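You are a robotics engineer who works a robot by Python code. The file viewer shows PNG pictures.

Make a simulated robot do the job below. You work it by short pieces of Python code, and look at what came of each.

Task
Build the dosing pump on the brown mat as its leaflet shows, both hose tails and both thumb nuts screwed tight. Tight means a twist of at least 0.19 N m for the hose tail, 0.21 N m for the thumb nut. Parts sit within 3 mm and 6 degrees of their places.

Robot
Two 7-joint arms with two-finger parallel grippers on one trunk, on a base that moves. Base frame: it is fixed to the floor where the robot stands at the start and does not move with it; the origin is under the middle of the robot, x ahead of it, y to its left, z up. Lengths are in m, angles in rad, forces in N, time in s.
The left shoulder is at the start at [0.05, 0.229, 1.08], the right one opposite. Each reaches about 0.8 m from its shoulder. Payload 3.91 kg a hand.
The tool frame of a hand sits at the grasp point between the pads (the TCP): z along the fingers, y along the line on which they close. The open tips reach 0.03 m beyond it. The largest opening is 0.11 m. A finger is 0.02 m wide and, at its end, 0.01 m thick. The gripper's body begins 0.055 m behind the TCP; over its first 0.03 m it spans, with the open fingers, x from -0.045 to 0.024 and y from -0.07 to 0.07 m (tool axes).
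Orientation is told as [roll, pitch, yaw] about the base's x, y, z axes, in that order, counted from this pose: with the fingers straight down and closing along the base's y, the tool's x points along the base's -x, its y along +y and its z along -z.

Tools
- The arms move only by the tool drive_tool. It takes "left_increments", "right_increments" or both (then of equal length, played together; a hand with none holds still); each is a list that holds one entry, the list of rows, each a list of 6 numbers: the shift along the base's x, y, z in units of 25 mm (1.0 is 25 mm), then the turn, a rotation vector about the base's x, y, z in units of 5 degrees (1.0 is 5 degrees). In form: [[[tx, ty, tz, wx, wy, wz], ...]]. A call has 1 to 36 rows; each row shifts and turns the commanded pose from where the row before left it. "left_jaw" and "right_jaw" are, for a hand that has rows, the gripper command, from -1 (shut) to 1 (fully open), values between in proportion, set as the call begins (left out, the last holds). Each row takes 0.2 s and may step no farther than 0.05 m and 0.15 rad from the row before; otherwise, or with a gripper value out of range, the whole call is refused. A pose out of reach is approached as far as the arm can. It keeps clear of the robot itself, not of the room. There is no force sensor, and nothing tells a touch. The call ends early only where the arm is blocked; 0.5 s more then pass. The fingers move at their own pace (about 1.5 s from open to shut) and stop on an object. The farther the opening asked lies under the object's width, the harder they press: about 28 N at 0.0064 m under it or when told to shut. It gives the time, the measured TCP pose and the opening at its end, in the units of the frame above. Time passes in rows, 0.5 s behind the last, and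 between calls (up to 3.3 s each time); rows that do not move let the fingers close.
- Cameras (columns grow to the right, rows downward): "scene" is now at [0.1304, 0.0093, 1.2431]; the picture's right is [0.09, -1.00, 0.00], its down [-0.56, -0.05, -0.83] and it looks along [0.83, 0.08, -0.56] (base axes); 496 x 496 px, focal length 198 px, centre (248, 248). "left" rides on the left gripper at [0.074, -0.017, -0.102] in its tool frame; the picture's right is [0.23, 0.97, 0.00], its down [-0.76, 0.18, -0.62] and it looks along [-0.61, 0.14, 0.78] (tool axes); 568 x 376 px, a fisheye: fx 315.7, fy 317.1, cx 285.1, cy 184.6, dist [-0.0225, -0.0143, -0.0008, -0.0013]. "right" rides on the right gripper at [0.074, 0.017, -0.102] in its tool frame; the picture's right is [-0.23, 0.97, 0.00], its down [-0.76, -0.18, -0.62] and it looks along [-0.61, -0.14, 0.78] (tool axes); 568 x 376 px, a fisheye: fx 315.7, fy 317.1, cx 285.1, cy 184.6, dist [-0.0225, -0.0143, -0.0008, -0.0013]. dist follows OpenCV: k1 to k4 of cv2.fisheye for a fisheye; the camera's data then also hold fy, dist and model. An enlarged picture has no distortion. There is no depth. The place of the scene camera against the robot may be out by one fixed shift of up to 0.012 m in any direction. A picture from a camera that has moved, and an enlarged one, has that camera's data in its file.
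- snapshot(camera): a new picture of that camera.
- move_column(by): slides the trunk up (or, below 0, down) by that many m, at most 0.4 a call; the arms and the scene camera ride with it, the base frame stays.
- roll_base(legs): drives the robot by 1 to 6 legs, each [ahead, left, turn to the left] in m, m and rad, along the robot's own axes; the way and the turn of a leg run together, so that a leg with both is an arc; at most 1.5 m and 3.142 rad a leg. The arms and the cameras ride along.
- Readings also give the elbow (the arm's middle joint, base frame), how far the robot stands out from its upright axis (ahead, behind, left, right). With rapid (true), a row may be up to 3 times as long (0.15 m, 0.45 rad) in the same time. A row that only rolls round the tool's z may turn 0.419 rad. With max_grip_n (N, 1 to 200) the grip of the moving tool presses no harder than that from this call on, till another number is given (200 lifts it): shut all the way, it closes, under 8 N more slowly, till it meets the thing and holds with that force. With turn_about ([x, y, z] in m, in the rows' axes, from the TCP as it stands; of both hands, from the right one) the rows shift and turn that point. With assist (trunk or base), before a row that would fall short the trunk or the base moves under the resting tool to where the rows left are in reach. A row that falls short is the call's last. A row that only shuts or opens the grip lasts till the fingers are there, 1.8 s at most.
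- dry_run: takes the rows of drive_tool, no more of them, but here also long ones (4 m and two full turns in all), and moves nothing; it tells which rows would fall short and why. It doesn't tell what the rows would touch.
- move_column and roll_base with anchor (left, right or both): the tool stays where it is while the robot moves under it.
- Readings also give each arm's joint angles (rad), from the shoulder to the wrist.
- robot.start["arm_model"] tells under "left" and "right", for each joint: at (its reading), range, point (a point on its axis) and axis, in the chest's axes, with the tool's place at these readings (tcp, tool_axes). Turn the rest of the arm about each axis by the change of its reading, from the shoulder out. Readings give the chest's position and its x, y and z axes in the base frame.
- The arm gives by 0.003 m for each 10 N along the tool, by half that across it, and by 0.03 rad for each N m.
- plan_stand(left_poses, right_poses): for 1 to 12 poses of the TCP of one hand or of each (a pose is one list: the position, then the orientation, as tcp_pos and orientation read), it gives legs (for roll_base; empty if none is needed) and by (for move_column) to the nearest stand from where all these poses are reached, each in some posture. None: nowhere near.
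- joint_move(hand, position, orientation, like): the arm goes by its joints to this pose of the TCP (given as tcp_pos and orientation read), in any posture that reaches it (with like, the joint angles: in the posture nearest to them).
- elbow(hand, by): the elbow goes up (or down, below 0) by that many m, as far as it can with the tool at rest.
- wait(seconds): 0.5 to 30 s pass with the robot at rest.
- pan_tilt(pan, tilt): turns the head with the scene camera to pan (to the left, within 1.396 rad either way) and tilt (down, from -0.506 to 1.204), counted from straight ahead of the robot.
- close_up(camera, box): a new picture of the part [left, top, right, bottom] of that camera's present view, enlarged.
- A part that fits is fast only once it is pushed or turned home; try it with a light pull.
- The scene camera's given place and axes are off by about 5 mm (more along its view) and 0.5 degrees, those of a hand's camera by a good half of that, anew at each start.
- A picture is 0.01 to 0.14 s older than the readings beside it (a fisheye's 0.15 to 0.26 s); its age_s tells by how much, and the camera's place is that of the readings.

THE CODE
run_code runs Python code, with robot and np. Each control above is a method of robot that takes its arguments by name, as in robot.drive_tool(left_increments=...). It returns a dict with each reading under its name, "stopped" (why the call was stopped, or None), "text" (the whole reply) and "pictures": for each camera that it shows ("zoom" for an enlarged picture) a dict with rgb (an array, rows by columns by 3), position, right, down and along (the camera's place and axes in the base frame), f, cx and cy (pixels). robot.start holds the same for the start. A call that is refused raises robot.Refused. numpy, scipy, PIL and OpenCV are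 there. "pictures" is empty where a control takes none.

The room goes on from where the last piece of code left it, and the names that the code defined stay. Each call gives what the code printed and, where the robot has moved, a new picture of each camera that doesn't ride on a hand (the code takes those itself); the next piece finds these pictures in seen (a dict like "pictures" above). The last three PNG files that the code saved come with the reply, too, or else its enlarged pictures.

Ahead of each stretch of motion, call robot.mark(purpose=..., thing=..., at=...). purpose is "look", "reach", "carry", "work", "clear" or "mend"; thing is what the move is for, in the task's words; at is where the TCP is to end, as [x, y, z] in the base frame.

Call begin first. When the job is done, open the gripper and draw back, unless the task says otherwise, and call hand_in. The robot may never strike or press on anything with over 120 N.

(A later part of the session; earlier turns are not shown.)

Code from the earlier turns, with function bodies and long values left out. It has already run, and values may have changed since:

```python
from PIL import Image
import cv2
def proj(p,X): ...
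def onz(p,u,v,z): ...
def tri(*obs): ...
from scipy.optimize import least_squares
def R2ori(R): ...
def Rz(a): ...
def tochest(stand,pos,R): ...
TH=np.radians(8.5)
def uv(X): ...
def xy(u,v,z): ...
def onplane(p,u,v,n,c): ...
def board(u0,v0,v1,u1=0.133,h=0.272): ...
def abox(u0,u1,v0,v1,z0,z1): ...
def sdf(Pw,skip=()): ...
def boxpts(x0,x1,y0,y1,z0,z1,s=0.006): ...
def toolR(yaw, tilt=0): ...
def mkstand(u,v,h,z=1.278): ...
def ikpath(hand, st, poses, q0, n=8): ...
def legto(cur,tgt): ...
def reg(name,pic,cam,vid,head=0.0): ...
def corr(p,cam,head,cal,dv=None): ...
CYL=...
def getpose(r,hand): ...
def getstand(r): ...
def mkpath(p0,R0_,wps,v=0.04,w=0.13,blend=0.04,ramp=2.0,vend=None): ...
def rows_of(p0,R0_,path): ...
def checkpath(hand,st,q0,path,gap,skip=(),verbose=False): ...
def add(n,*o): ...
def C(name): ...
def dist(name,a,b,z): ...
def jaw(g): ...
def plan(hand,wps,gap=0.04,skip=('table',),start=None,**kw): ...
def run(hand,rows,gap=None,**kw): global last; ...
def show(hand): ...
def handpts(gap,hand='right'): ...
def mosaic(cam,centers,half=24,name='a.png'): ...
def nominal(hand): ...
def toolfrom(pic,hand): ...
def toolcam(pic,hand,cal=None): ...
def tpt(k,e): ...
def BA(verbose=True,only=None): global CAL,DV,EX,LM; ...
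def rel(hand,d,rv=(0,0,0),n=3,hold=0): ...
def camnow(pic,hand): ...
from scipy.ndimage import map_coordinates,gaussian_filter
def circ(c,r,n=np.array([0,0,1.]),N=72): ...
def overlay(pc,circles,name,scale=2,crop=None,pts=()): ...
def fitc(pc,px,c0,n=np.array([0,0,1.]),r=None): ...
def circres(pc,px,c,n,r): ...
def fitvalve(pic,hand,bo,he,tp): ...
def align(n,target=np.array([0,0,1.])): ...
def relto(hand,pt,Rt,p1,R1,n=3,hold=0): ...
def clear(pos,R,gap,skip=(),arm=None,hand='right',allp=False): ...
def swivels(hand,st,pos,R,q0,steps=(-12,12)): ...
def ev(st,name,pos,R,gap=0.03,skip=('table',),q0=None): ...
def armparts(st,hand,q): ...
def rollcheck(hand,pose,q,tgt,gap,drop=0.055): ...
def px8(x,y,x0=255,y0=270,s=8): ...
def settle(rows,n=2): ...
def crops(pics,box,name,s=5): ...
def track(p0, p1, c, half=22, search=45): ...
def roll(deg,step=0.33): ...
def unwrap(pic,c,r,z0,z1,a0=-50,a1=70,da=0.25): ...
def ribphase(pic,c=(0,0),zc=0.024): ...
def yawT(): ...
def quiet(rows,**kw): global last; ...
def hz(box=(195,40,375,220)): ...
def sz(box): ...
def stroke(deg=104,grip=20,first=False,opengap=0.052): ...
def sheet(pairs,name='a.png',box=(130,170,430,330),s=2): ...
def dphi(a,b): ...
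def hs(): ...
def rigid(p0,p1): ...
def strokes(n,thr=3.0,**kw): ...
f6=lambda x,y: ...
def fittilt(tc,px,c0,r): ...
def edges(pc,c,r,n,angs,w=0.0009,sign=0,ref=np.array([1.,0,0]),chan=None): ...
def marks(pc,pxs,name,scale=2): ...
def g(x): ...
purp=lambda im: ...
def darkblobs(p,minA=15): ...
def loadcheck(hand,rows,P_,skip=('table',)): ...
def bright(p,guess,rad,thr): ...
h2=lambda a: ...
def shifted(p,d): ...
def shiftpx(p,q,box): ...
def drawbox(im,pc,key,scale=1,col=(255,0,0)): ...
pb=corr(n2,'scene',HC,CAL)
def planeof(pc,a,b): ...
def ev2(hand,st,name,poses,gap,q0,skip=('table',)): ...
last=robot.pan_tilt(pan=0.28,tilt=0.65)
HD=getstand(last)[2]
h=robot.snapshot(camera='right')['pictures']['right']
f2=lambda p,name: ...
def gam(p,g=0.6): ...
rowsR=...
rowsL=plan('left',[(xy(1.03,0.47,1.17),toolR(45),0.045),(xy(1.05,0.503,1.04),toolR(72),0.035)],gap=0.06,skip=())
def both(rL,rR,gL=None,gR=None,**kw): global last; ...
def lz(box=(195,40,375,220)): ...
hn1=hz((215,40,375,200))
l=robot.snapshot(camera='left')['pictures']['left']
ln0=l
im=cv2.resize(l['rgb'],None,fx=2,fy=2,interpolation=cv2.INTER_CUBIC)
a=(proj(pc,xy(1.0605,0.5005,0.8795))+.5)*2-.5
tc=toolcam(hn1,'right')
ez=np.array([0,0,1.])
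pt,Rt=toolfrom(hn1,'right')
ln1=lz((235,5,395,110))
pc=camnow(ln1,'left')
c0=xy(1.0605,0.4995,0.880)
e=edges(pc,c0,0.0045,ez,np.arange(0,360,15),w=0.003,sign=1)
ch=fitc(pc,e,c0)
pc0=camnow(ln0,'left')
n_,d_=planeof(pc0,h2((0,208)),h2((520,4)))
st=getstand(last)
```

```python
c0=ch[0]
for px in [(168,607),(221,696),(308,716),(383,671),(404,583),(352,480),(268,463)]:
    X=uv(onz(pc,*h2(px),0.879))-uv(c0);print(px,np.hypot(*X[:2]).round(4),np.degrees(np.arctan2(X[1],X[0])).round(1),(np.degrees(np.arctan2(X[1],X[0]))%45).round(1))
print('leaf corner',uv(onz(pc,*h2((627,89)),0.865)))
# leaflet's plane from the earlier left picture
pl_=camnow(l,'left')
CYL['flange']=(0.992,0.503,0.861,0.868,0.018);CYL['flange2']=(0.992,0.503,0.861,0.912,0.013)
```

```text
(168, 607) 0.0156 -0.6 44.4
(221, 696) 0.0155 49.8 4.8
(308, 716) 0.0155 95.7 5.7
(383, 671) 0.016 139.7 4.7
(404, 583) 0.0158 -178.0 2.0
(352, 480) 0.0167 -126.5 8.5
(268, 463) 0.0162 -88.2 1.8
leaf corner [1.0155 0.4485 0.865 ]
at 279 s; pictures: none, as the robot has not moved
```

```python
p0,Rr=getpose(last,'right')
nutW=pt+Rt@np.array([-0.0009,-0.0002,0.0592]);tgt=nutW+[0,0,0.020];print(uv(tgt))
rowsR=relto('right',pt,Rt,tgt,toolR(-104.5),n=7,hold=2)
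rowsL=plan('left',[(xy(1.0612,0.4992,0.985),toolR(71.5),0.022),(xy(1.0615,0.4988,0.94),toolR(71.5),0.016)],gap=0.044,skip=())
print(np.round(rowsR,2))
both(settle(rowsL,2),rowsR,gL=0.043,gR=0.043)
hn2=hz((215,70,375,230));ln2=lz((193,40,353,200));f2(gam(hn2,0.7),'h.png');f2(gam(ln2,0.7),'l.png')
sl=sz((75,215,175,315));f2(sl,'s.png')
```

```text
[ 0.6903 -0.2222  0.9005]
rows 8 ik err 0.0001 q [ 1.39  1.23 -1.87  1.2  -1.45  1.12 -1.53] [(0.0112, 6, ('body', 'nozleaf')), (0.0227, 6, ('fing', 'flange2')), (0.0282, 5, ('fing', 'nozleaf')), (0.0301, 7, ('collar', 'nozleaf')), (0.0345, 7, ('cam', 'nozleaf'))]
dry: every row is in reach
[[-0.   -0.   -0.08  0.    0.    0.25]
 [-0.   -0.01 -0.22  0.01  0.    0.71]
 [-0.01 -0.01 -0.31  0.01  0.    1.03]
 [-0.01 -0.01 -0.35  0.01  0.    1.14]
 [-0.01 -0.01 -0.31  0.01  0.    1.03]
 [-0.   -0.01 -0.22  0.01  0.    0.71]
 [-0.   -0.   -0.08  0.    0.    0.25]
 [ 0.    0.    0.    0.    0.    0.  ]
 [ 0.    0.    0.    0.    0.    0.  ]]
t 280.7 stopped None uvz [1.0598 0.4991 0.9409] rpy(table) [-0.3 -0.1 71.7] gap 0.0428 q [1.377, 1.241, -1.836, 1.22, -1.473, 1.124, -1.513] elbow [0.8004 0.578  1.2582] chestz 1.2834
t 280.7 stopped None uvz [ 0.6913 -0.2227  0.8997] rpy(table) [  -0.2    0.2 -104.5] gap 0.0429 q [1.281, 0.986, -1.862, 1.873, -1.906, 1.122, -0.744] elbow [ 0.4592 -0.3518  1.2253] chestz 1.2834
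at 281 s; pictures: scene, h.png, l.png, s.png
```

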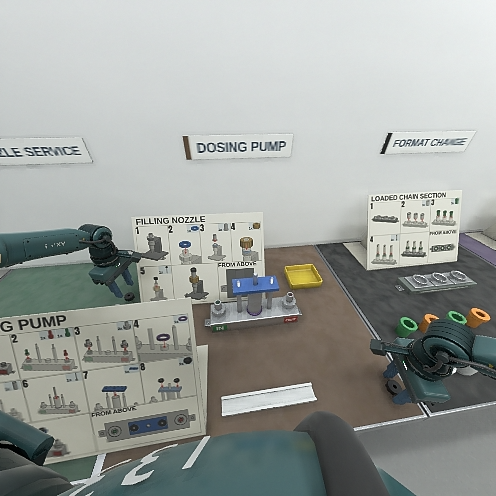

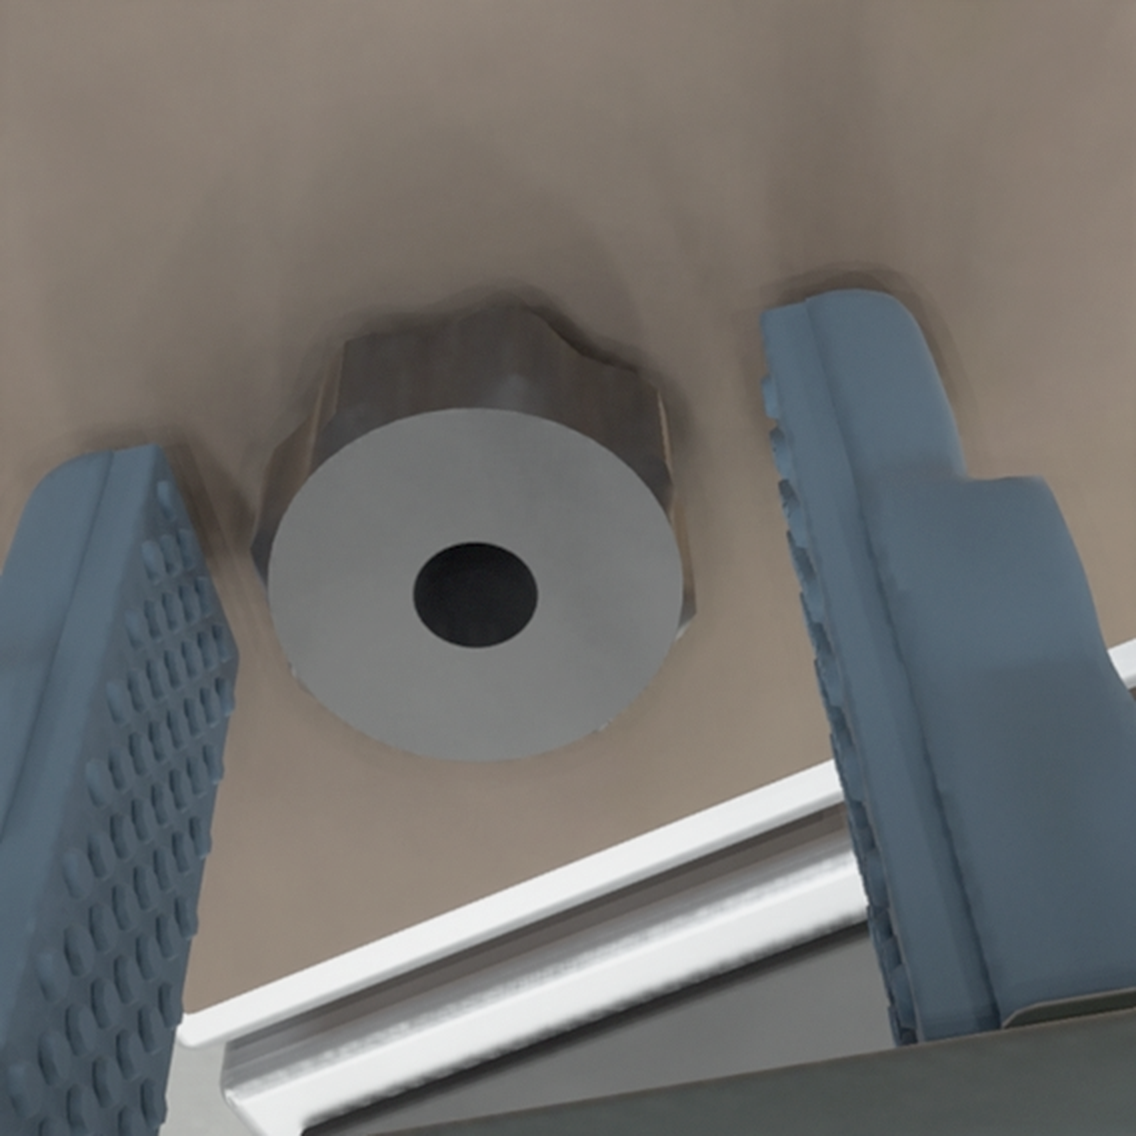

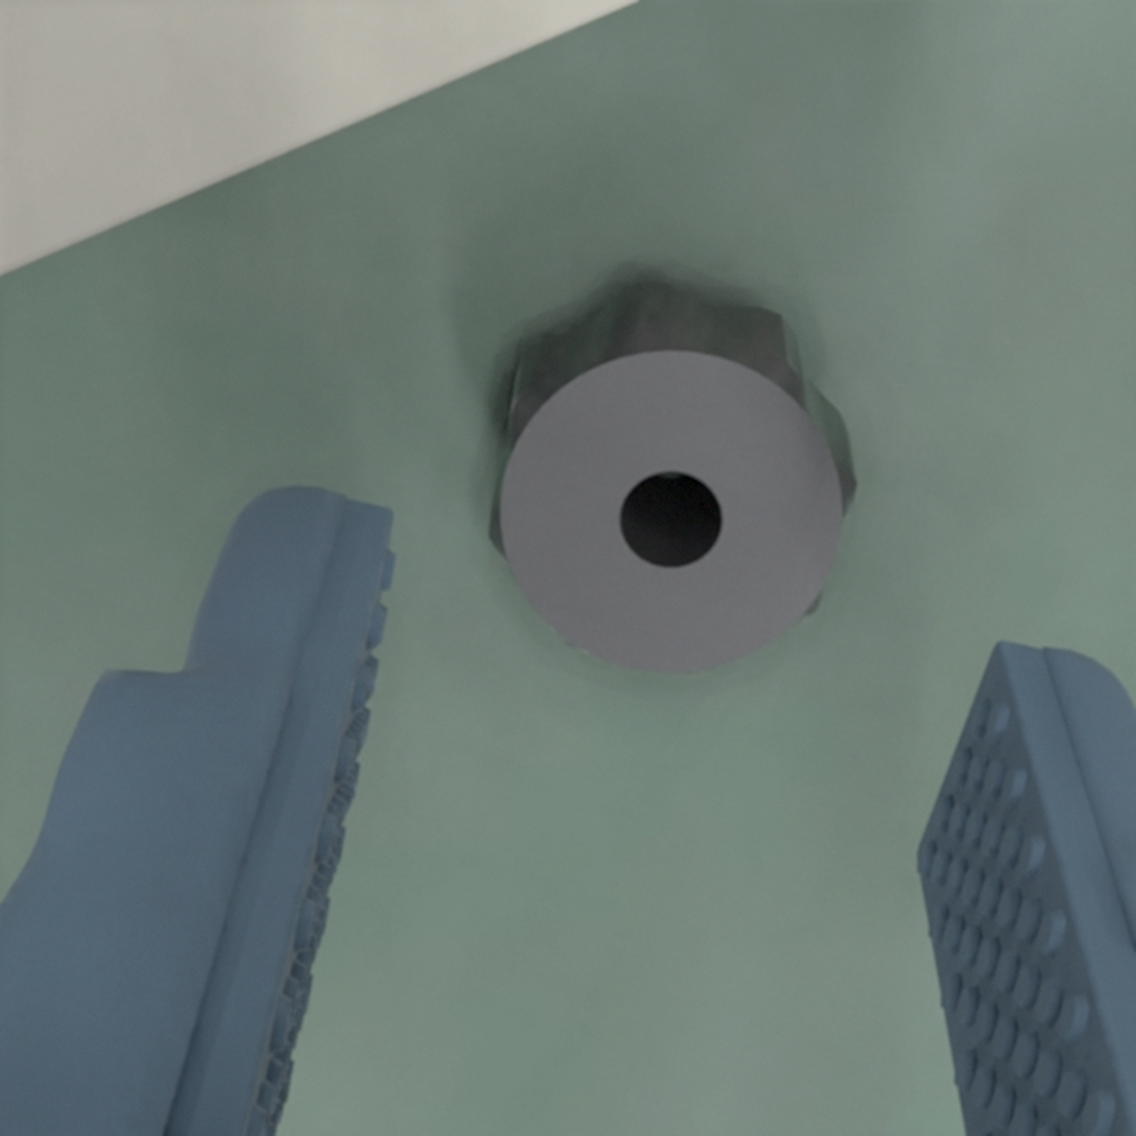

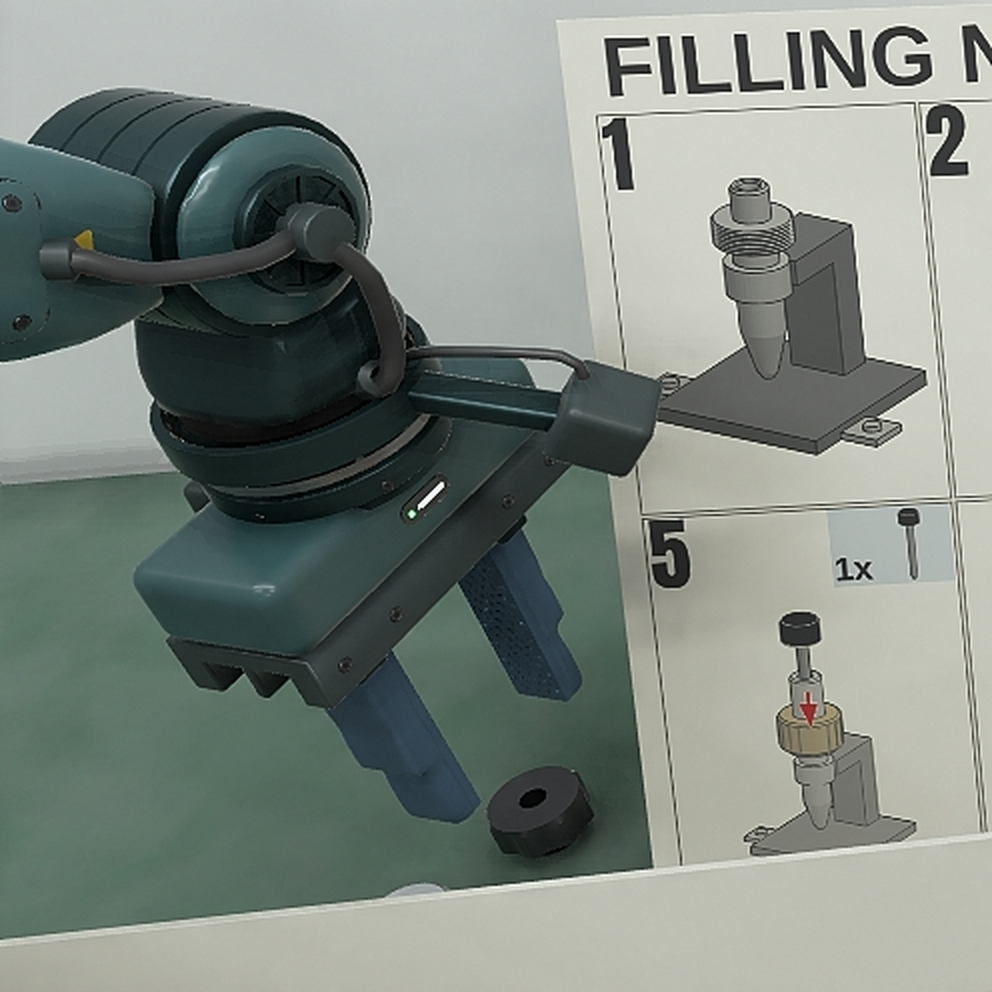

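```python
tR1=toolcam(hn1,'right');tR2=toolcam(hn2,'right');tRf=toolcam(h,'right')
for t_,pxs,g in ((tR1,[(136,674),(786,533),(216,878)],0.0479),(tR2,[(159,445),(762,313),(239,657)],0.0429)):
    print(g,[onz(t_,*h2(p_),0.0312).round(4) for p_ in pxs])
scr=[onplane(tRf,*h2(p_),np.array([1.,0,0]),0.024) for p_ in [(205,549),(321,541),(744,484),(920,444)]];print(np.round(scr,4))
tips=[onz(tR2,*h2(p_),0.0312) for p_ in [(159,445),(762,313),(239,657)]]
M=np.array([1,-1,1])
obs=[(ln2,X*M,px,1.0) for X,px in zip(tips,[(1001,643),(392,509),(918,858)])]+[(ln0,X*M,px,1.5) for X,px in zip(scr,[(955,551),(835,546),(381,485),(195,443)])]
def resl(c):
    cal=dict(CAL);cal['left']=c
    return np.r_[np.concatenate([(proj(toolcam(p_,'left',cal),X)-h2(px))*w for p_,X,px,w in obs]),c[:3]*150,c[3:]*100]
print(resl(CAL['left']).round(1))
s_=least_squares(resl,CAL['left'],x_scale=1e-3);print(s_.x.round(4),s_.fun.round(1))
CAL2=dict(CAL);CAL2['left']=s_.x
def nutfit(pic,hand,px,z_,cal=None):
    tc=toolcam(pic,hand,cal);c0=onz(tc,*h2(px),z_)
    e=edges(tc,c0,0.0044,ez,np.arange(0,360,15),w=0.001,sign=1);ch=fitc(tc,e,c0)
    e=edges(tc,ch[0],0.015,ez,np.arange(-60,61,6),w=0.0012,sign=-1)+edges(tc,ch[0],0.015,ez,np.arange(150,210,6),w=0.0012,sign=0);co=fitc(tc,e,ch[0])
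    print(hand,z_,'hole',ch[0].round(4),round(ch[1],5),'rim',co[0].round(4),round(co[1],5),round(co[2],5));return ch[0]
for z_ in (0.019,0.020,0.021): nutfit(hn2,'right',(476,595),z_)
for cal in (CAL,CAL2):
    for z_ in (0.058,0.060,0.062): nutfit(ln2,'left',(671,519),z_,cal)
print(uv(toolfrom(ln2,'left')[0]),uv(toolfrom(hn2,'right')[0]))
```

```text
0.0479 [array([ 0.0098, -0.025 ,  0.0312]), array([0.0099, 0.0246, 0.0312]), array([-0.0094, -0.025 ,  0.0312])]
0.0429 [array([ 0.0097, -0.0224,  0.0312]), array([0.0099, 0.0222, 0.0312]), array([-0.0095, -0.0224,  0.0312])]
[[ 0.024  -0.0455 -0.0633]
 [ 0.024  -0.0251 -0.0632]
 [ 0.024   0.0248 -0.0632]
 [ 0.024   0.0454 -0.0629]]
[-1.1 -0.5  0.4 -0.4 -0.2 -0.9  2.7  1.2  3.4 -0.3  2.1  0.2  1.  -1.3
 -0.1  0.1  0.3 -0.1 -0.1 -0.1]
[ 0.      0.0006  0.0015 -0.0022 -0.0067  0.0006] [-1.3 -0.3  0.4  0.9  0.2 -0.9  0.7  1.4  0.3 -0.2 -0.3  0.2  0.6 -0.8
  0.   0.1  0.2 -0.2 -0.7  0.1]
right 0.019 hole [-0.0007 -0.001   0.019 ] 0.00438 rim [-0.0007 -0.001   0.019 ] 0.0146 0.00018
right 0.02 hole [-0.0013 -0.0011  0.02  ] 0.00441 rim [-0.0013 -0.0011  0.02  ] 0.01472 0.00018
right 0.021 hole [-0.002  -0.0013  0.021 ] 0.00445 rim [-0.002  -0.0013  0.021 ] 0.01483 0.00018
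left 0.058 hole [ 0.0017 -0.0002  0.058 ] 0.00428 rim [ 0.0015 -0.0001  0.058 ] 0.0146 0.00122
left 0.06 hole [ 0.0008 -0.      0.06  ] 0.00434 rim [0.0007 0.0001 0.06  ] 0.0147 0.00077
left 0.062 hole [-0.      0.0002  0.062 ] 0.00439 rim [-0.0001  0.0003  0.062 ] 0.01488 0.00078
left 0.058 hole [ 0.0018 -0.0004  0.058 ] 0.00429 rim [ 0.0016 -0.0002  0.058 ] 0.01464 0.00121
left 0.06 hole [ 0.0009 -0.0002  0.06  ] 0.00435 rim [ 0.0008 -0.      0.06  ] 0.01474 0.00076
left 0.062 hole [0.    0.    0.062] 0.0044 rim [-0.0001  0.0002  0.062 ] 0.01492 0.00077
[1.0605 0.5003 0.9395] [ 0.6912 -0.2224  0.9003]
at 281 s; pictures: none, as the robot has not moved
```

```python
CAL['left']=CAL2['left']
_,RtR=toolfrom(hn2,'right');_,RtL=toolfrom(ln2,'left')
rR=rel('right',RtR@np.array([-0.0013,-0.0011,0]),n=2)
rL=rel('left',RtL@np.array([0.001,-0.0002,0])+[0,0,-0.0395],n=5,hold=1)
both(rL,rR)
if not last['stopped']:
    both([[0.]*6]*4,[[0.]*6]*4,gL=0,gR=0)
hn3=hz((215,70,375,230));ln3=lz((193,70,353,230));f2(gam(hn3,0.7),'h.png');f2(gam(ln3,0.7),'l.png')
sl=sz((75,215,175,315));f2(sl,'s.png')
```

```text
t 282.2 stopped None uvz [1.0596 0.4974 0.9003] rpy(table) [-0.3 -0.1 71.7] gap 0.0428 q [1.318, 1.176, -1.897, 1.138, -1.414, 1.018, -1.543] elbow [0.811  0.5661 1.2437] chestz 1.2864
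t 282.2 stopped None uvz [ 0.6907 -0.2237  0.8986] rpy(table) [  -0.2    0.2 -104.5] gap 0.0429 q [1.278, 0.99, -1.862, 1.874, -1.909, 1.121, -0.744] elbow [ 0.4579 -0.3555  1.226 ] chestz 1.2864
t 283.6 stopped None uvz [1.0596 0.4974 0.9003] rpy(table) [-0.3 -0.1 71.7] gap 0.0293 q [1.316, 1.176, -1.897, 1.138, -1.414, 1.018, -1.543] elbow [0.811  0.5661 1.2437] chestz 1.2864
t 283.6 stopped None uvz [ 0.6907 -0.2237  0.8987] rpy(table) [  -0.2    0.2 -104.5] gap 0.0292 q [1.279, 0.99, -1.862, 1.876, -1.908, 1.121, -0.744] elbow [ 0.4579 -0.3555  1.226 ] chestz 1.2864
at 284 s; pictures: scene, h.png, l.png, s.png
```

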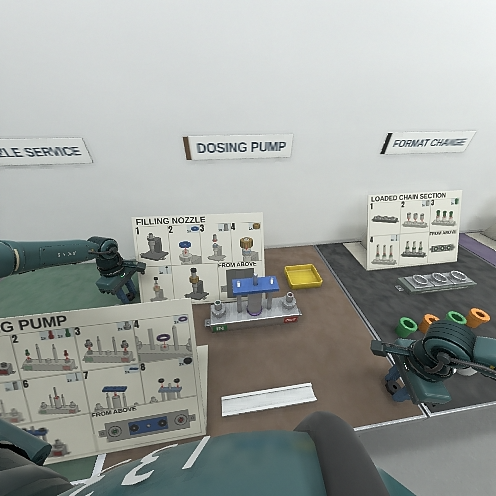

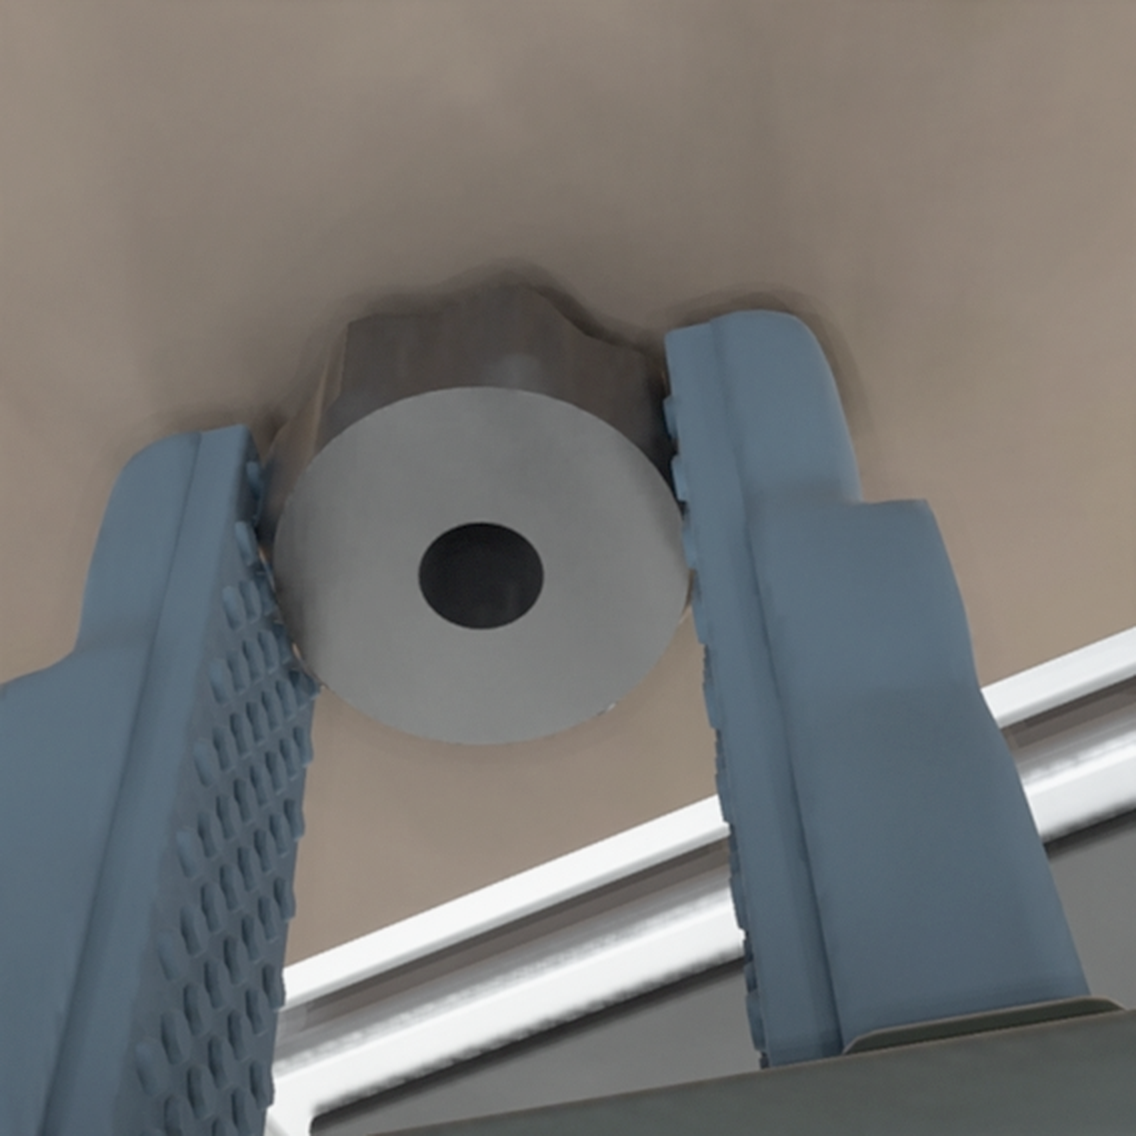

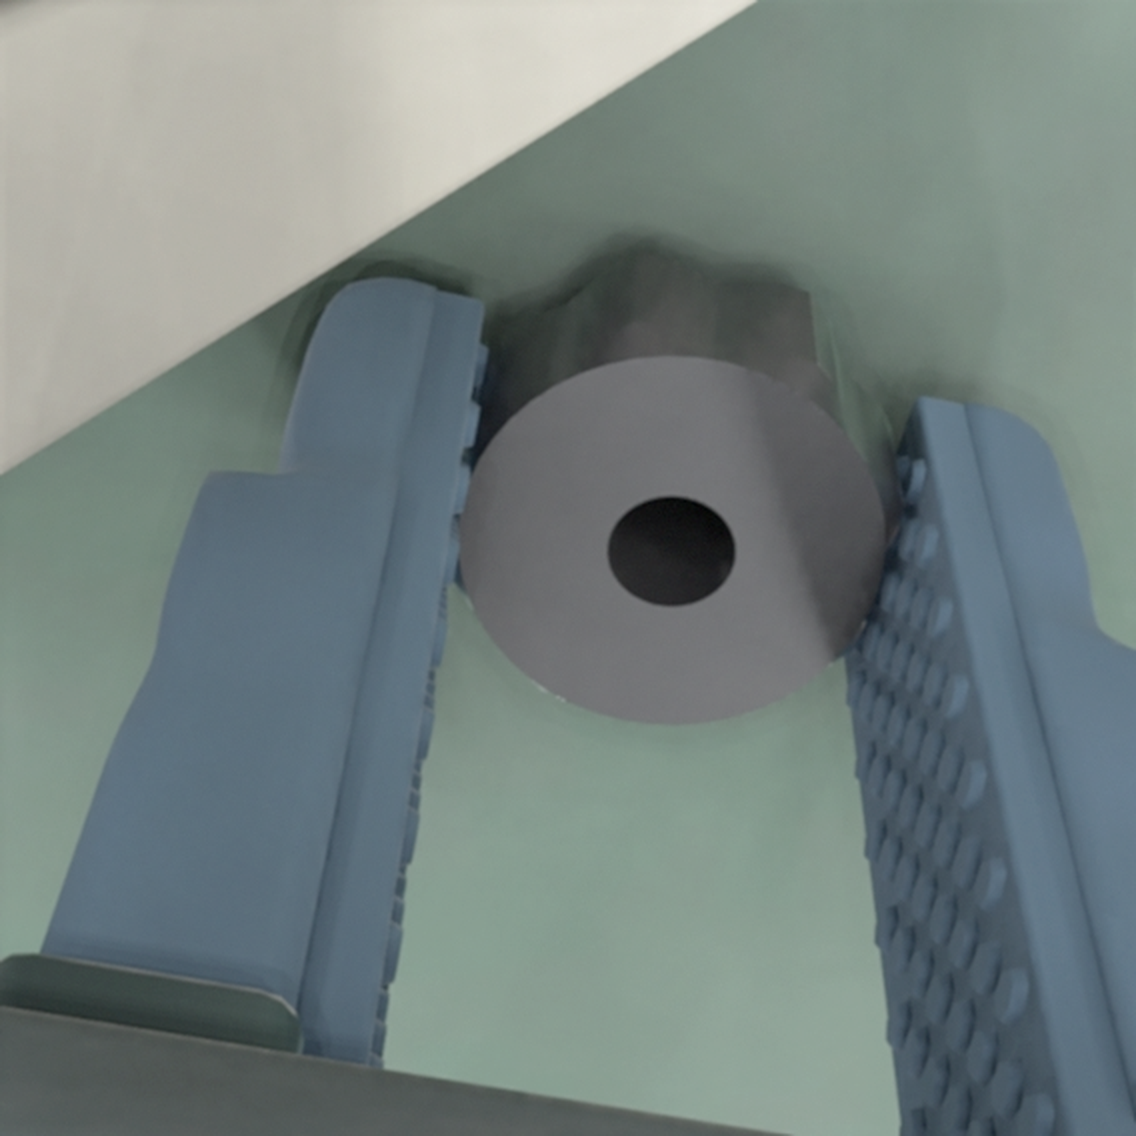

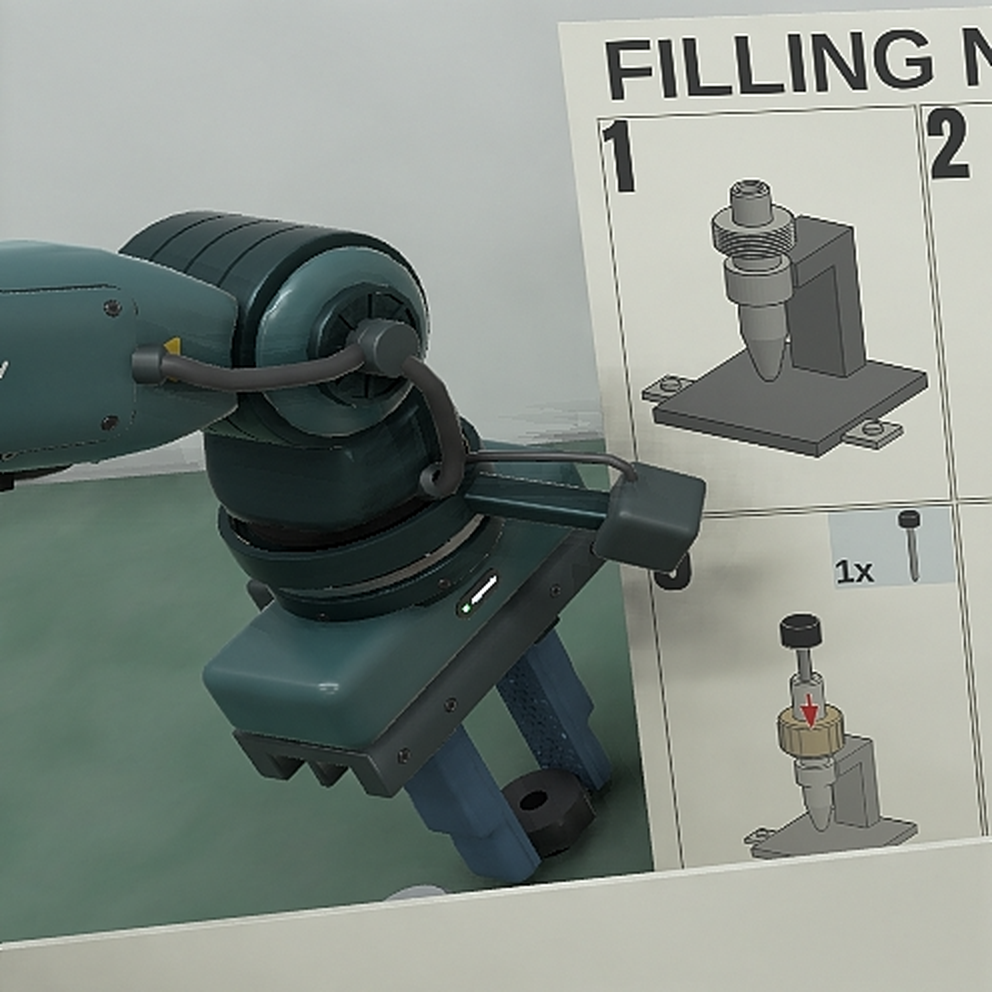

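```python
for z_ in (0.018,0.019,0.020): NR=nutfit(hn3,'right',(481,576),z_)
for z_ in (0.018,0.019,0.020): NL=nutfit(ln3,'left',(671,551),z_)
NUT=np.array([[0.016*np.cos(a),0.016*np.sin(a),z] for a in np.arange(0,6.28,0.4) for z in(0.02,0.04)])
pR,_=getpose(last,'right');pL,_=getpose(last,'left')
rowsR=plan('right',[(pR+[0.004,0.004,0.05],toolR(-103),0.025),(xy(0.885,-0.02,1.113),toolR(-92),0.042),(xy(0.931,0.034,1.115),toolR(-90),0.03)],gap=0.03,skip=('table',));loadcheck('right',rowsR,NUT)
rowsL=plan('left',[(pL+xy(-0.004,0.004,0.07),toolR(72),0.025),(xy(1.01,0.47,1.08),toolR(78),0.035),(xy(0.962,0.335,1.115),toolR(86),0.035)],gap=0.03,skip=('table',));loadcheck('left',rowsL,NUT)
```

```text
right 0.018 hole [ 0.0013 -0.0001  0.018 ] 0.00435 rim [ 0.0013 -0.0001  0.018 ] 0.01444 0.00011
right 0.019 hole [ 0.0007 -0.0002  0.019 ] 0.00438 rim [ 0.0007 -0.0002  0.019 ] 0.01456 0.00011
right 0.02 hole [ 0.0001 -0.0004  0.02  ] 0.00442 rim [ 0.0001 -0.0004  0.02  ] 0.01467 0.00011
left 0.018 hole [ 0.0014 -0.0003  0.018 ] 0.00426 rim [ 0.0014 -0.0002  0.018 ] 0.01428 0.00074
left 0.019 hole [ 0.0008 -0.0001  0.019 ] 0.0043 rim [ 0.0009 -0.      0.019 ] 0.0144 0.00074
left 0.02 hole [0.0002 0.     0.02  ] 0.00433 rim [0.0003 0.0001 0.02  ] 0.01452 0.00075
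rows 15 ik err 0.0002 q [ 1.63 -0.05 -1.59  1.08 -1.51  1.57 -0.86] [(0.0392, 14, ('fing', 'pistonP')), (0.0456, 12, ('fing', 'rodRt')), (0.0615, 11, ('fing', 'plate')), (0.0743, 12, ('fing', 'rodR')), (0.0767, 14, ('fing', 'cylP'))]
dry: every row is in reach
load [((0.0266, 14), 'pistonP'), ((0.0368, 12), 'rodRt'), ((0.0518, 11), 'plate'), ((0.0654, 12), 'rodR'), ((0.0664, 14), 'cylP')]
rows 13 ik err 0.0001 q [ 1.76  1.26 -1.73  1.91 -1.51  1.57 -0.59] [(0.0103, 0, ('body', 'nozleaf')), (0.0189, 0, ('collar', 'nozleaf')), (0.0198, 0, ('fing', 'flange2')), (0.0202, 0, ('cam', 'nozleaf')), (0.0238, 0, ('fing', 'flange'))]
dry: every row is in reach
load [((0.0313, 0), 'nozleafbase'), ((0.0319, 4), 'nozleaf'), ((0.0338, 0), 'flange'), ((0.036, 2), 'flange2'), ((0.0901, 9), 'needle')]
at 284 s; pictures: scene
```

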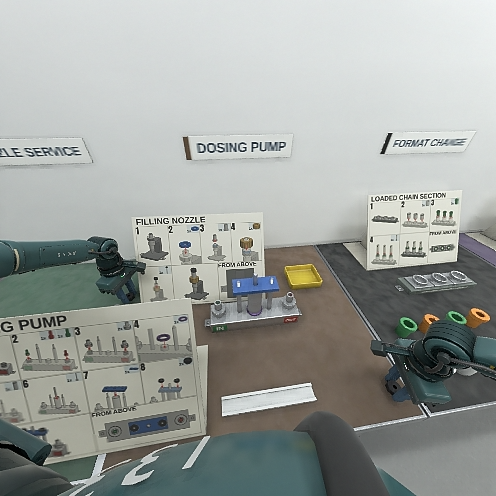

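```python
robot.mark(purpose='carry',thing='thumb nuts',at=[float(x) for x in xy(0.931,0.034,1.07)])
both(rowsL,settle(rowsR,2))
SD=[222,232,305,315]
hn4=hz((215,30,375,190));sd1=sz(SD);f2(gam(hn4,0.8),'h.png');f2(sd1,'s.png')
```

```text
t 287.1 stopped None uvz [0.9611 0.3341 1.1155] rpy(table) [ 0.1 -0.1 85.7] gap 0.0293 q [1.719, 1.264, -1.681, 1.904, -1.517, 1.59, -0.593] elbow [0.7947 0.5823 1.3   ] chestz 1.2864
t 287.1 stopped None uvz [0.9298 0.0325 1.1158] rpy(table) [  0.2  -0.2 -89.8] gap 0.0292 q [1.623, -0.042, -1.58, 1.091, -1.524, 1.583, -0.853] elbow [ 0.6894 -0.1502  1.3008] chestz 1.2864
at 287 s; pictures: scene, h.png, s.png
```

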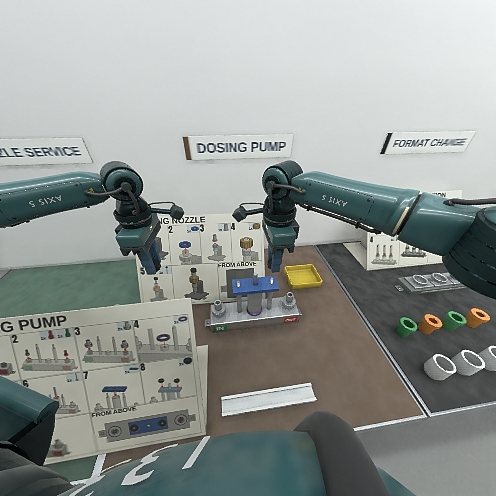

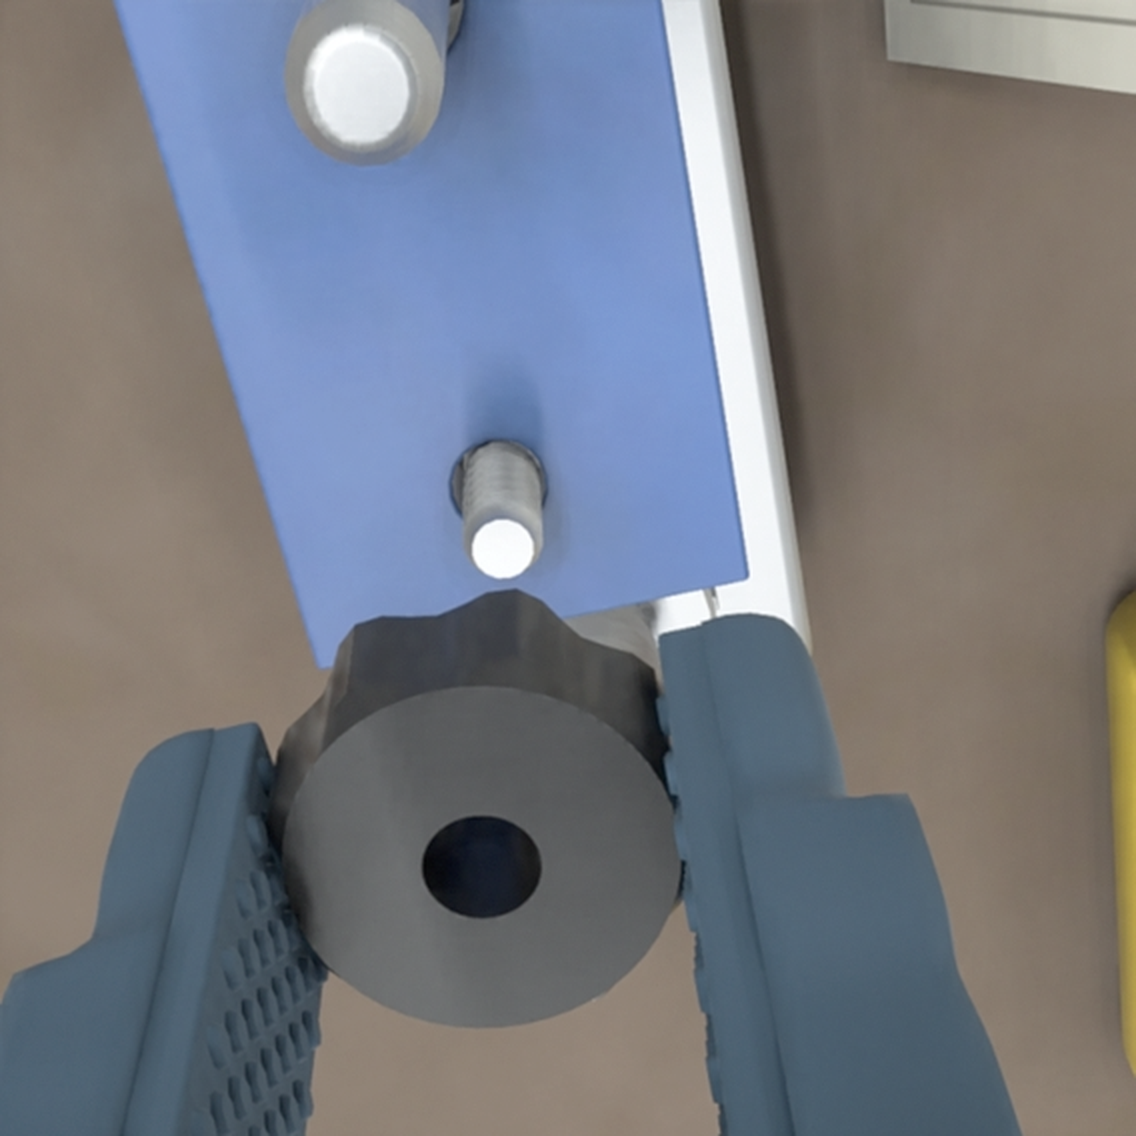

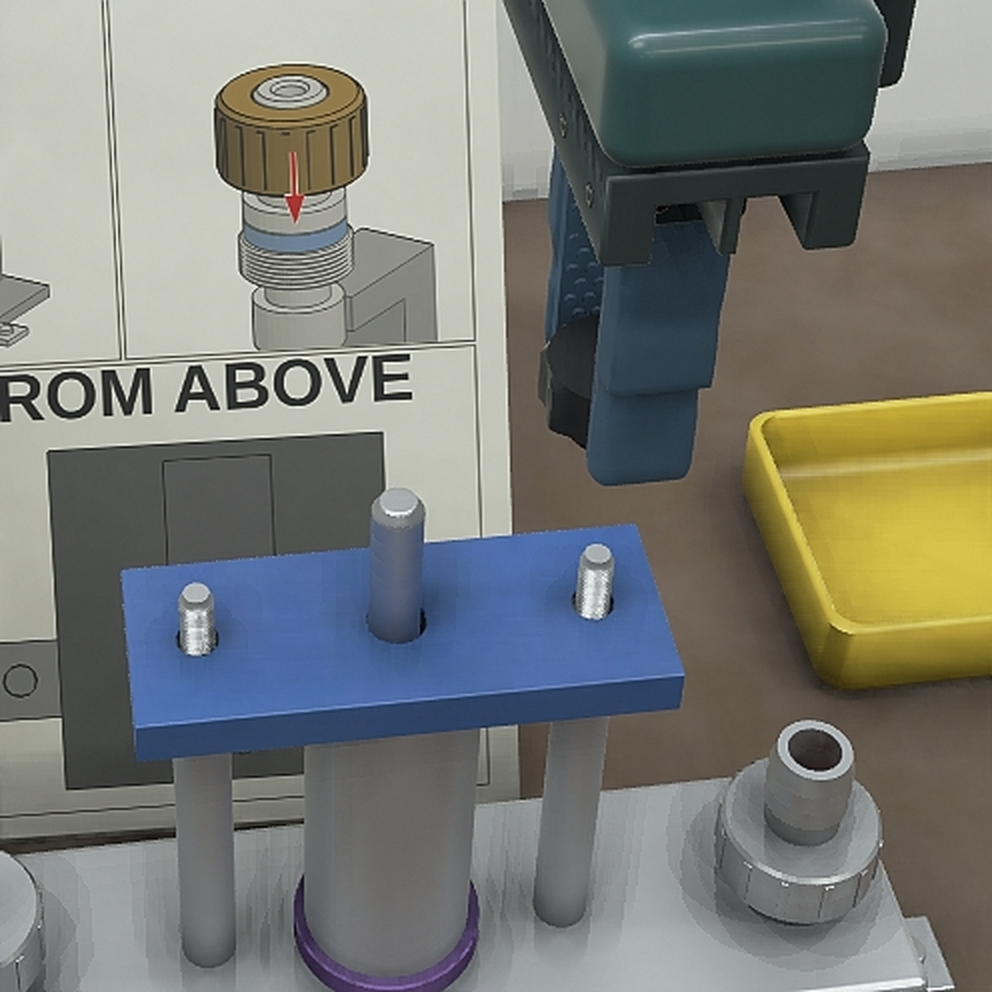

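```python
tc=toolcam(hn4,'right');pt,Rt=toolfrom(hn4,'right');print(uv(pt),np.degrees(R2ori(Rz(TH).T@Rt)))
nutfit(hn4,'right',(481,866),0.020)
a,_=bright(hn4,h2((503,548)),19,240);b,_=bright(hn4,h2((360,86)),33,215);print(a*2,b*2)
for dz in (-0.002,0,0.002):
    zp=0.094+dz
    c1,c2=onz(tc,*h2((317,668)),zp),onz(tc,*h2((748,577)),zp)
    print(dz,'W',np.linalg.norm(c1-c2).round(4),'tip',onz(tc,*a,zp-0.0165).round(4),'pist',onz(tc,*b,zp-0.0385).round(4))
# head camera, tied to the near fingertip
scn=corr(sd1,'scene',HD,CAL);hc=camnow(hn4,'right')
g=0.0292/2+0.0007
for nm,X in (('tip outer L',[0.0098,-g-0.0098,0.029]),('tip outer R',[-0.0098,-g-0.0098,0.029])): print(nm,proj(scn,pt+Rt@np.array(X))*2+.5)
T_,e=tri((hc,*a),(scn,*h2((597,553))));P_,e2=tri((hc,*b),(scn,*h2((398,502))));print(uv(T_),e,(Rt.T@(T_-pt)).round(4),uv(P_),e2)
```

```text
[0.9291 0.0339 1.1172] [  0.1783  -0.0179 -89.7945]
right 0.02 hole [ 0.0001 -0.0004  0.02  ] 0.00441 rim [ 0.0001 -0.0004  0.02  ] 0.01469 8e-05
[501.9658 548.1586] [357.5488  84.0164]
-0.002 W 0.047 tip [0.0007 0.0016 0.0755] pist [0.0466 0.0014 0.0535]
0 W 0.0474 tip [-0.0002  0.0014  0.0775] pist [0.0462 0.0012 0.0555]
0.002 W 0.0479 tip [-0.001   0.0012  0.0795] pist [0.0458 0.001  0.0575]
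tip outer L [601.7024 479.9262]
tip outer R [694.4744 471.1904]
[0.9306 0.034  1.0384] [0.0007, 0.0007] [0.0001 0.0012 0.0788] [0.9302 0.0805 1.0607] [0.0006, 0.0006]
at 287 s; pictures: none, as the robot has not moved
```

```python
X1=pt+Rt@np.array([-0.0002,0.0014,0.078]);n1_=pt+Rt@np.array([0.0001,-0.0003,0.0395]);d=X1+[0,0,0.004]-n1_;print(uv(d))
run('right',rel('right',d,n=5,hold=2))
hn5=hz((215,30,375,190));sd2=sz(SD);f2(gam(hn5,0.8),'h.png');f2(sd2,'s.png')
```

```text
[ 0.0018 -0.0003 -0.0345]
t 288.6 stopped None uvz [0.9325 0.0341 1.0818] rpy(table) [  0.2  -0.1 -89.9] gap 0.0292 q [1.566, -0.054, -1.614, 1.07, -1.557, 1.529, -0.862] elbow [ 0.6923 -0.1468  1.2833] chestz 1.2864
at 289 s; pictures: scene, h.png, s.png
```

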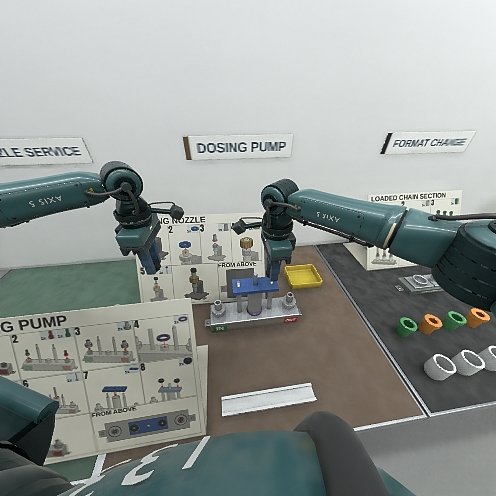

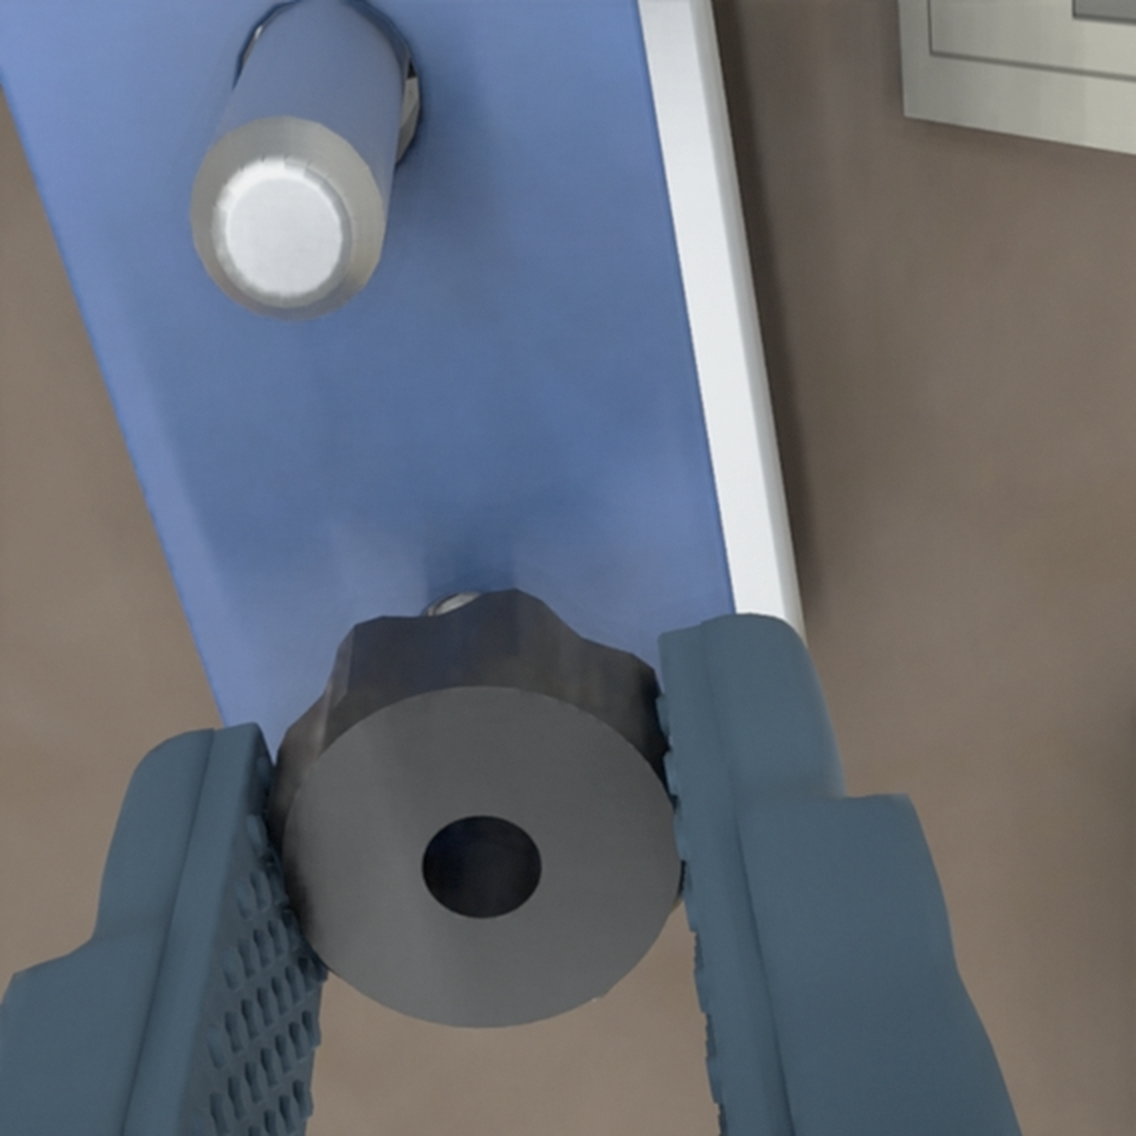

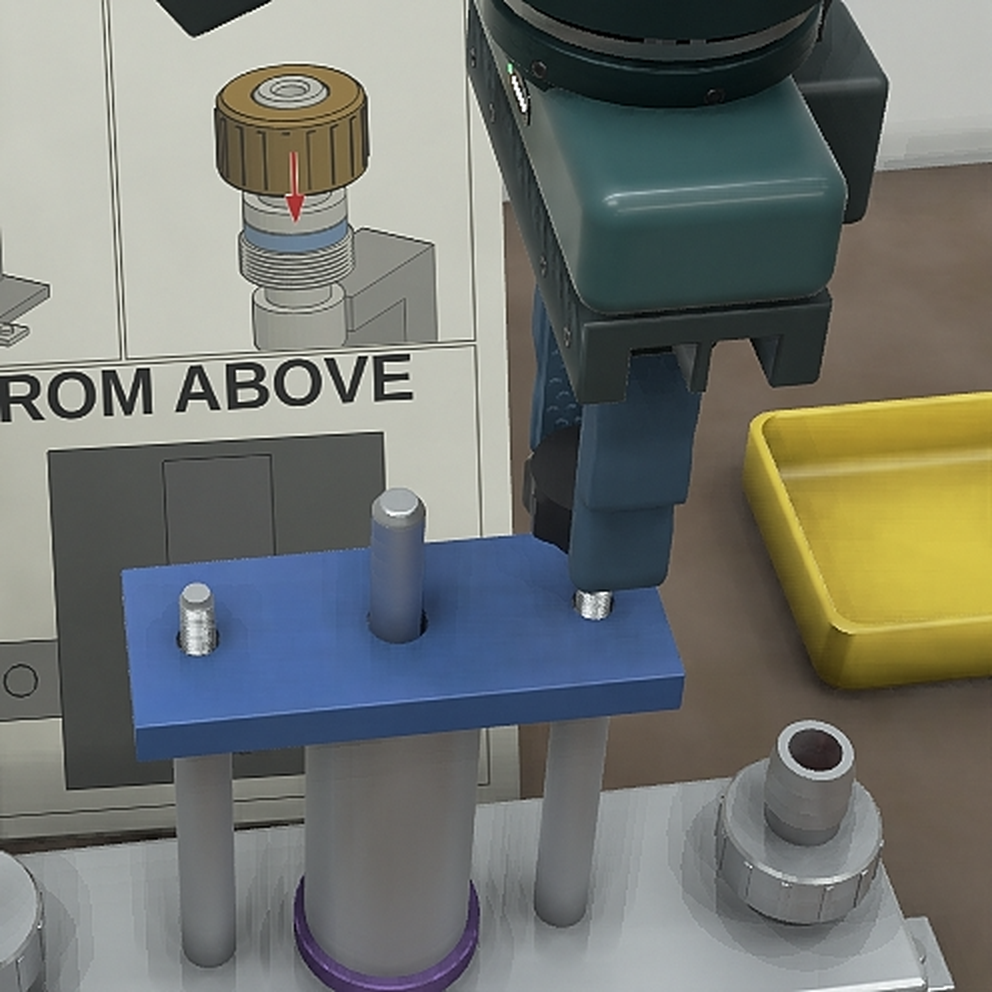

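```python
def platefit(pic,hand,zp,x0,x1,yc=0.0,w=0.004):
    # long edges of the plate in the tool frame -> depth from known width, centre line, direction
    tc=toolcam(pic,hand);im=pic['rgb'].astype(float);g=gaussian_filter(im[...,2]-im[...,0],0.8);L=[]
    for sg in(-1,1):
        P_=[]
        for x in np.linspace(x0,x1,14):
            ys=yc+sg*(0.02375+np.linspace(-w,w,81));px=np.array([proj(tc,[x,y,zp]) for y in ys])
            if px.min()<1 or px.max()>g.shape[0]-2: continue
            pr=map_coordinates(g,[px[:,1],px[:,0]],order=1);dg=-np.gradient(pr);i=np.argmax(dg)
            if 0<i<80 and dg[i]>1.5:
                k=0.5*(dg[i-1]-dg[i+1])/(dg[i-1]-2*dg[i]+dg[i+1]-1e-9);P_.append((x,ys[i]+k*(ys[1]-ys[0])))
        P_=np.array(P_);L.append(np.polyfit(P_[:,0],P_[:,1],1))
    xm=(x0+x1)/2;W=np.polyval(L[1],xm)-np.polyval(L[0],xm);k=0.0475/W;cp=tc['position']
    z=cp[2]+(zp-cp[2])*k;mid=(L[0]+L[1])/2
    yat=lambda x:cp[1]+(np.polyval(mid,cp[0]+(x-cp[0])/k)-cp[1])*k
    return z,yat(0.0),np.degrees([L[0][0],L[1][0]]).round(2)
def pistfit(pic,hand,px,z_):
    tc=toolcam(pic,hand);c0=onz(tc,*h2(px),z_)
    e=edges(tc,c0,0.0062,ez,np.arange(95,266,8),w=0.0015,sign=1,chan=lambda im:im[...,2]-im[...,0]);return fitc(tc,e,c0)
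z4,y4,a4=platefit(hn4,'right',0.094,0.0,0.04,0.001);z5,y5,a5=platefit(hn5,'right',0.060,0.012,0.04)
print(z4,y4,a4,z5,y5,a5)
p4=pistfit(hn4,'right',(365,80),z4-0.0355);p5=pistfit(hn5,'right',(288,218),z5-0.0355);print(p4,p5)
t4=onz(toolcam(hn4,'right'),*a,z4-0.0165);print('rod tip before',t4.round(4),'now',(t4+p5[0]-p4[0]).round(4),'y by plate',round(t4[1]+y5-y4,4))
```

```text
0.09388349457754493 0.0009637976288763041 [0.55 0.56] 0.05873479280195669 -0.001887551352523404 [0.42 0.44]
(array([0.0459, 0.0013, 0.0584]), np.float64(0.00600872515149105), 8.073900590261415e-05) (array([ 0.0459, -0.0016,  0.0232]), np.float64(0.006020957570227679), 0.00010634674237412507)
rod tip before [-0.0001  0.0014  0.0774] now [-0.0002 -0.0016  0.0422] y by plate -0.0014
at 289 s; pictures: none, as the robot has not moved
```

```python
_,Rt=toolfrom(hn5,'right');d=Rt@np.array([-0.0002,-0.0011,0])
rows=[[*(d/0.025+[0,0,-0.0005/0.025]),0,0,0]]+[[0,0,-k/0.025,0,0,0] for k in (0.0015,0.0025,0.0025)]
run('right',settle([[float(x) for x in r_] for r_ in rows],2))
def state(hand='right',zg=0.05,box=None,pg=None):
    pic=(hz((215,30,375,190)) if hand=='right' else lz((193,30,353,190)))
    z,y,an=platefit(pic,hand,zg,0.018,0.04);tc=toolcam(pic,hand)
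    g=proj(tc,[0.046,y,z-0.0355]);pf=pistfit(pic,hand,(g[0]*2,g[1]*2),z-0.0355)
    print('plate depth %.4f y %.4f'%(z,y),an,'piston',pf[0].round(4),round(pf[1],4));return pic
hn6=state(zg=0.052);nutfit(hn6,'right',(481,866),0.020);f2(gam(hn6,0.8),'h.png');sd3=sz(SD);f2(sd3,'s.png')
```

```text
t 290.0 stopped None uvz [0.93   0.0331 1.0746] rpy(table) [  0.2  -0.1 -89.9] gap 0.0292 q [1.557, -0.047, -1.621, 1.08, -1.564, 1.518, -0.859] elbow [ 0.6883 -0.1481  1.2796] chestz 1.2864
plate depth 0.0523 y -0.0004 [0.42 0.45] piston [ 0.0467 -0.0001  0.0168] 0.006
right 0.02 hole [ 0.0001 -0.0004  0.02  ] 0.00441 rim [ 0.0001 -0.0004  0.02  ] 0.01469 0.00014
at 290 s; pictures: scene, h.png, s.png
```

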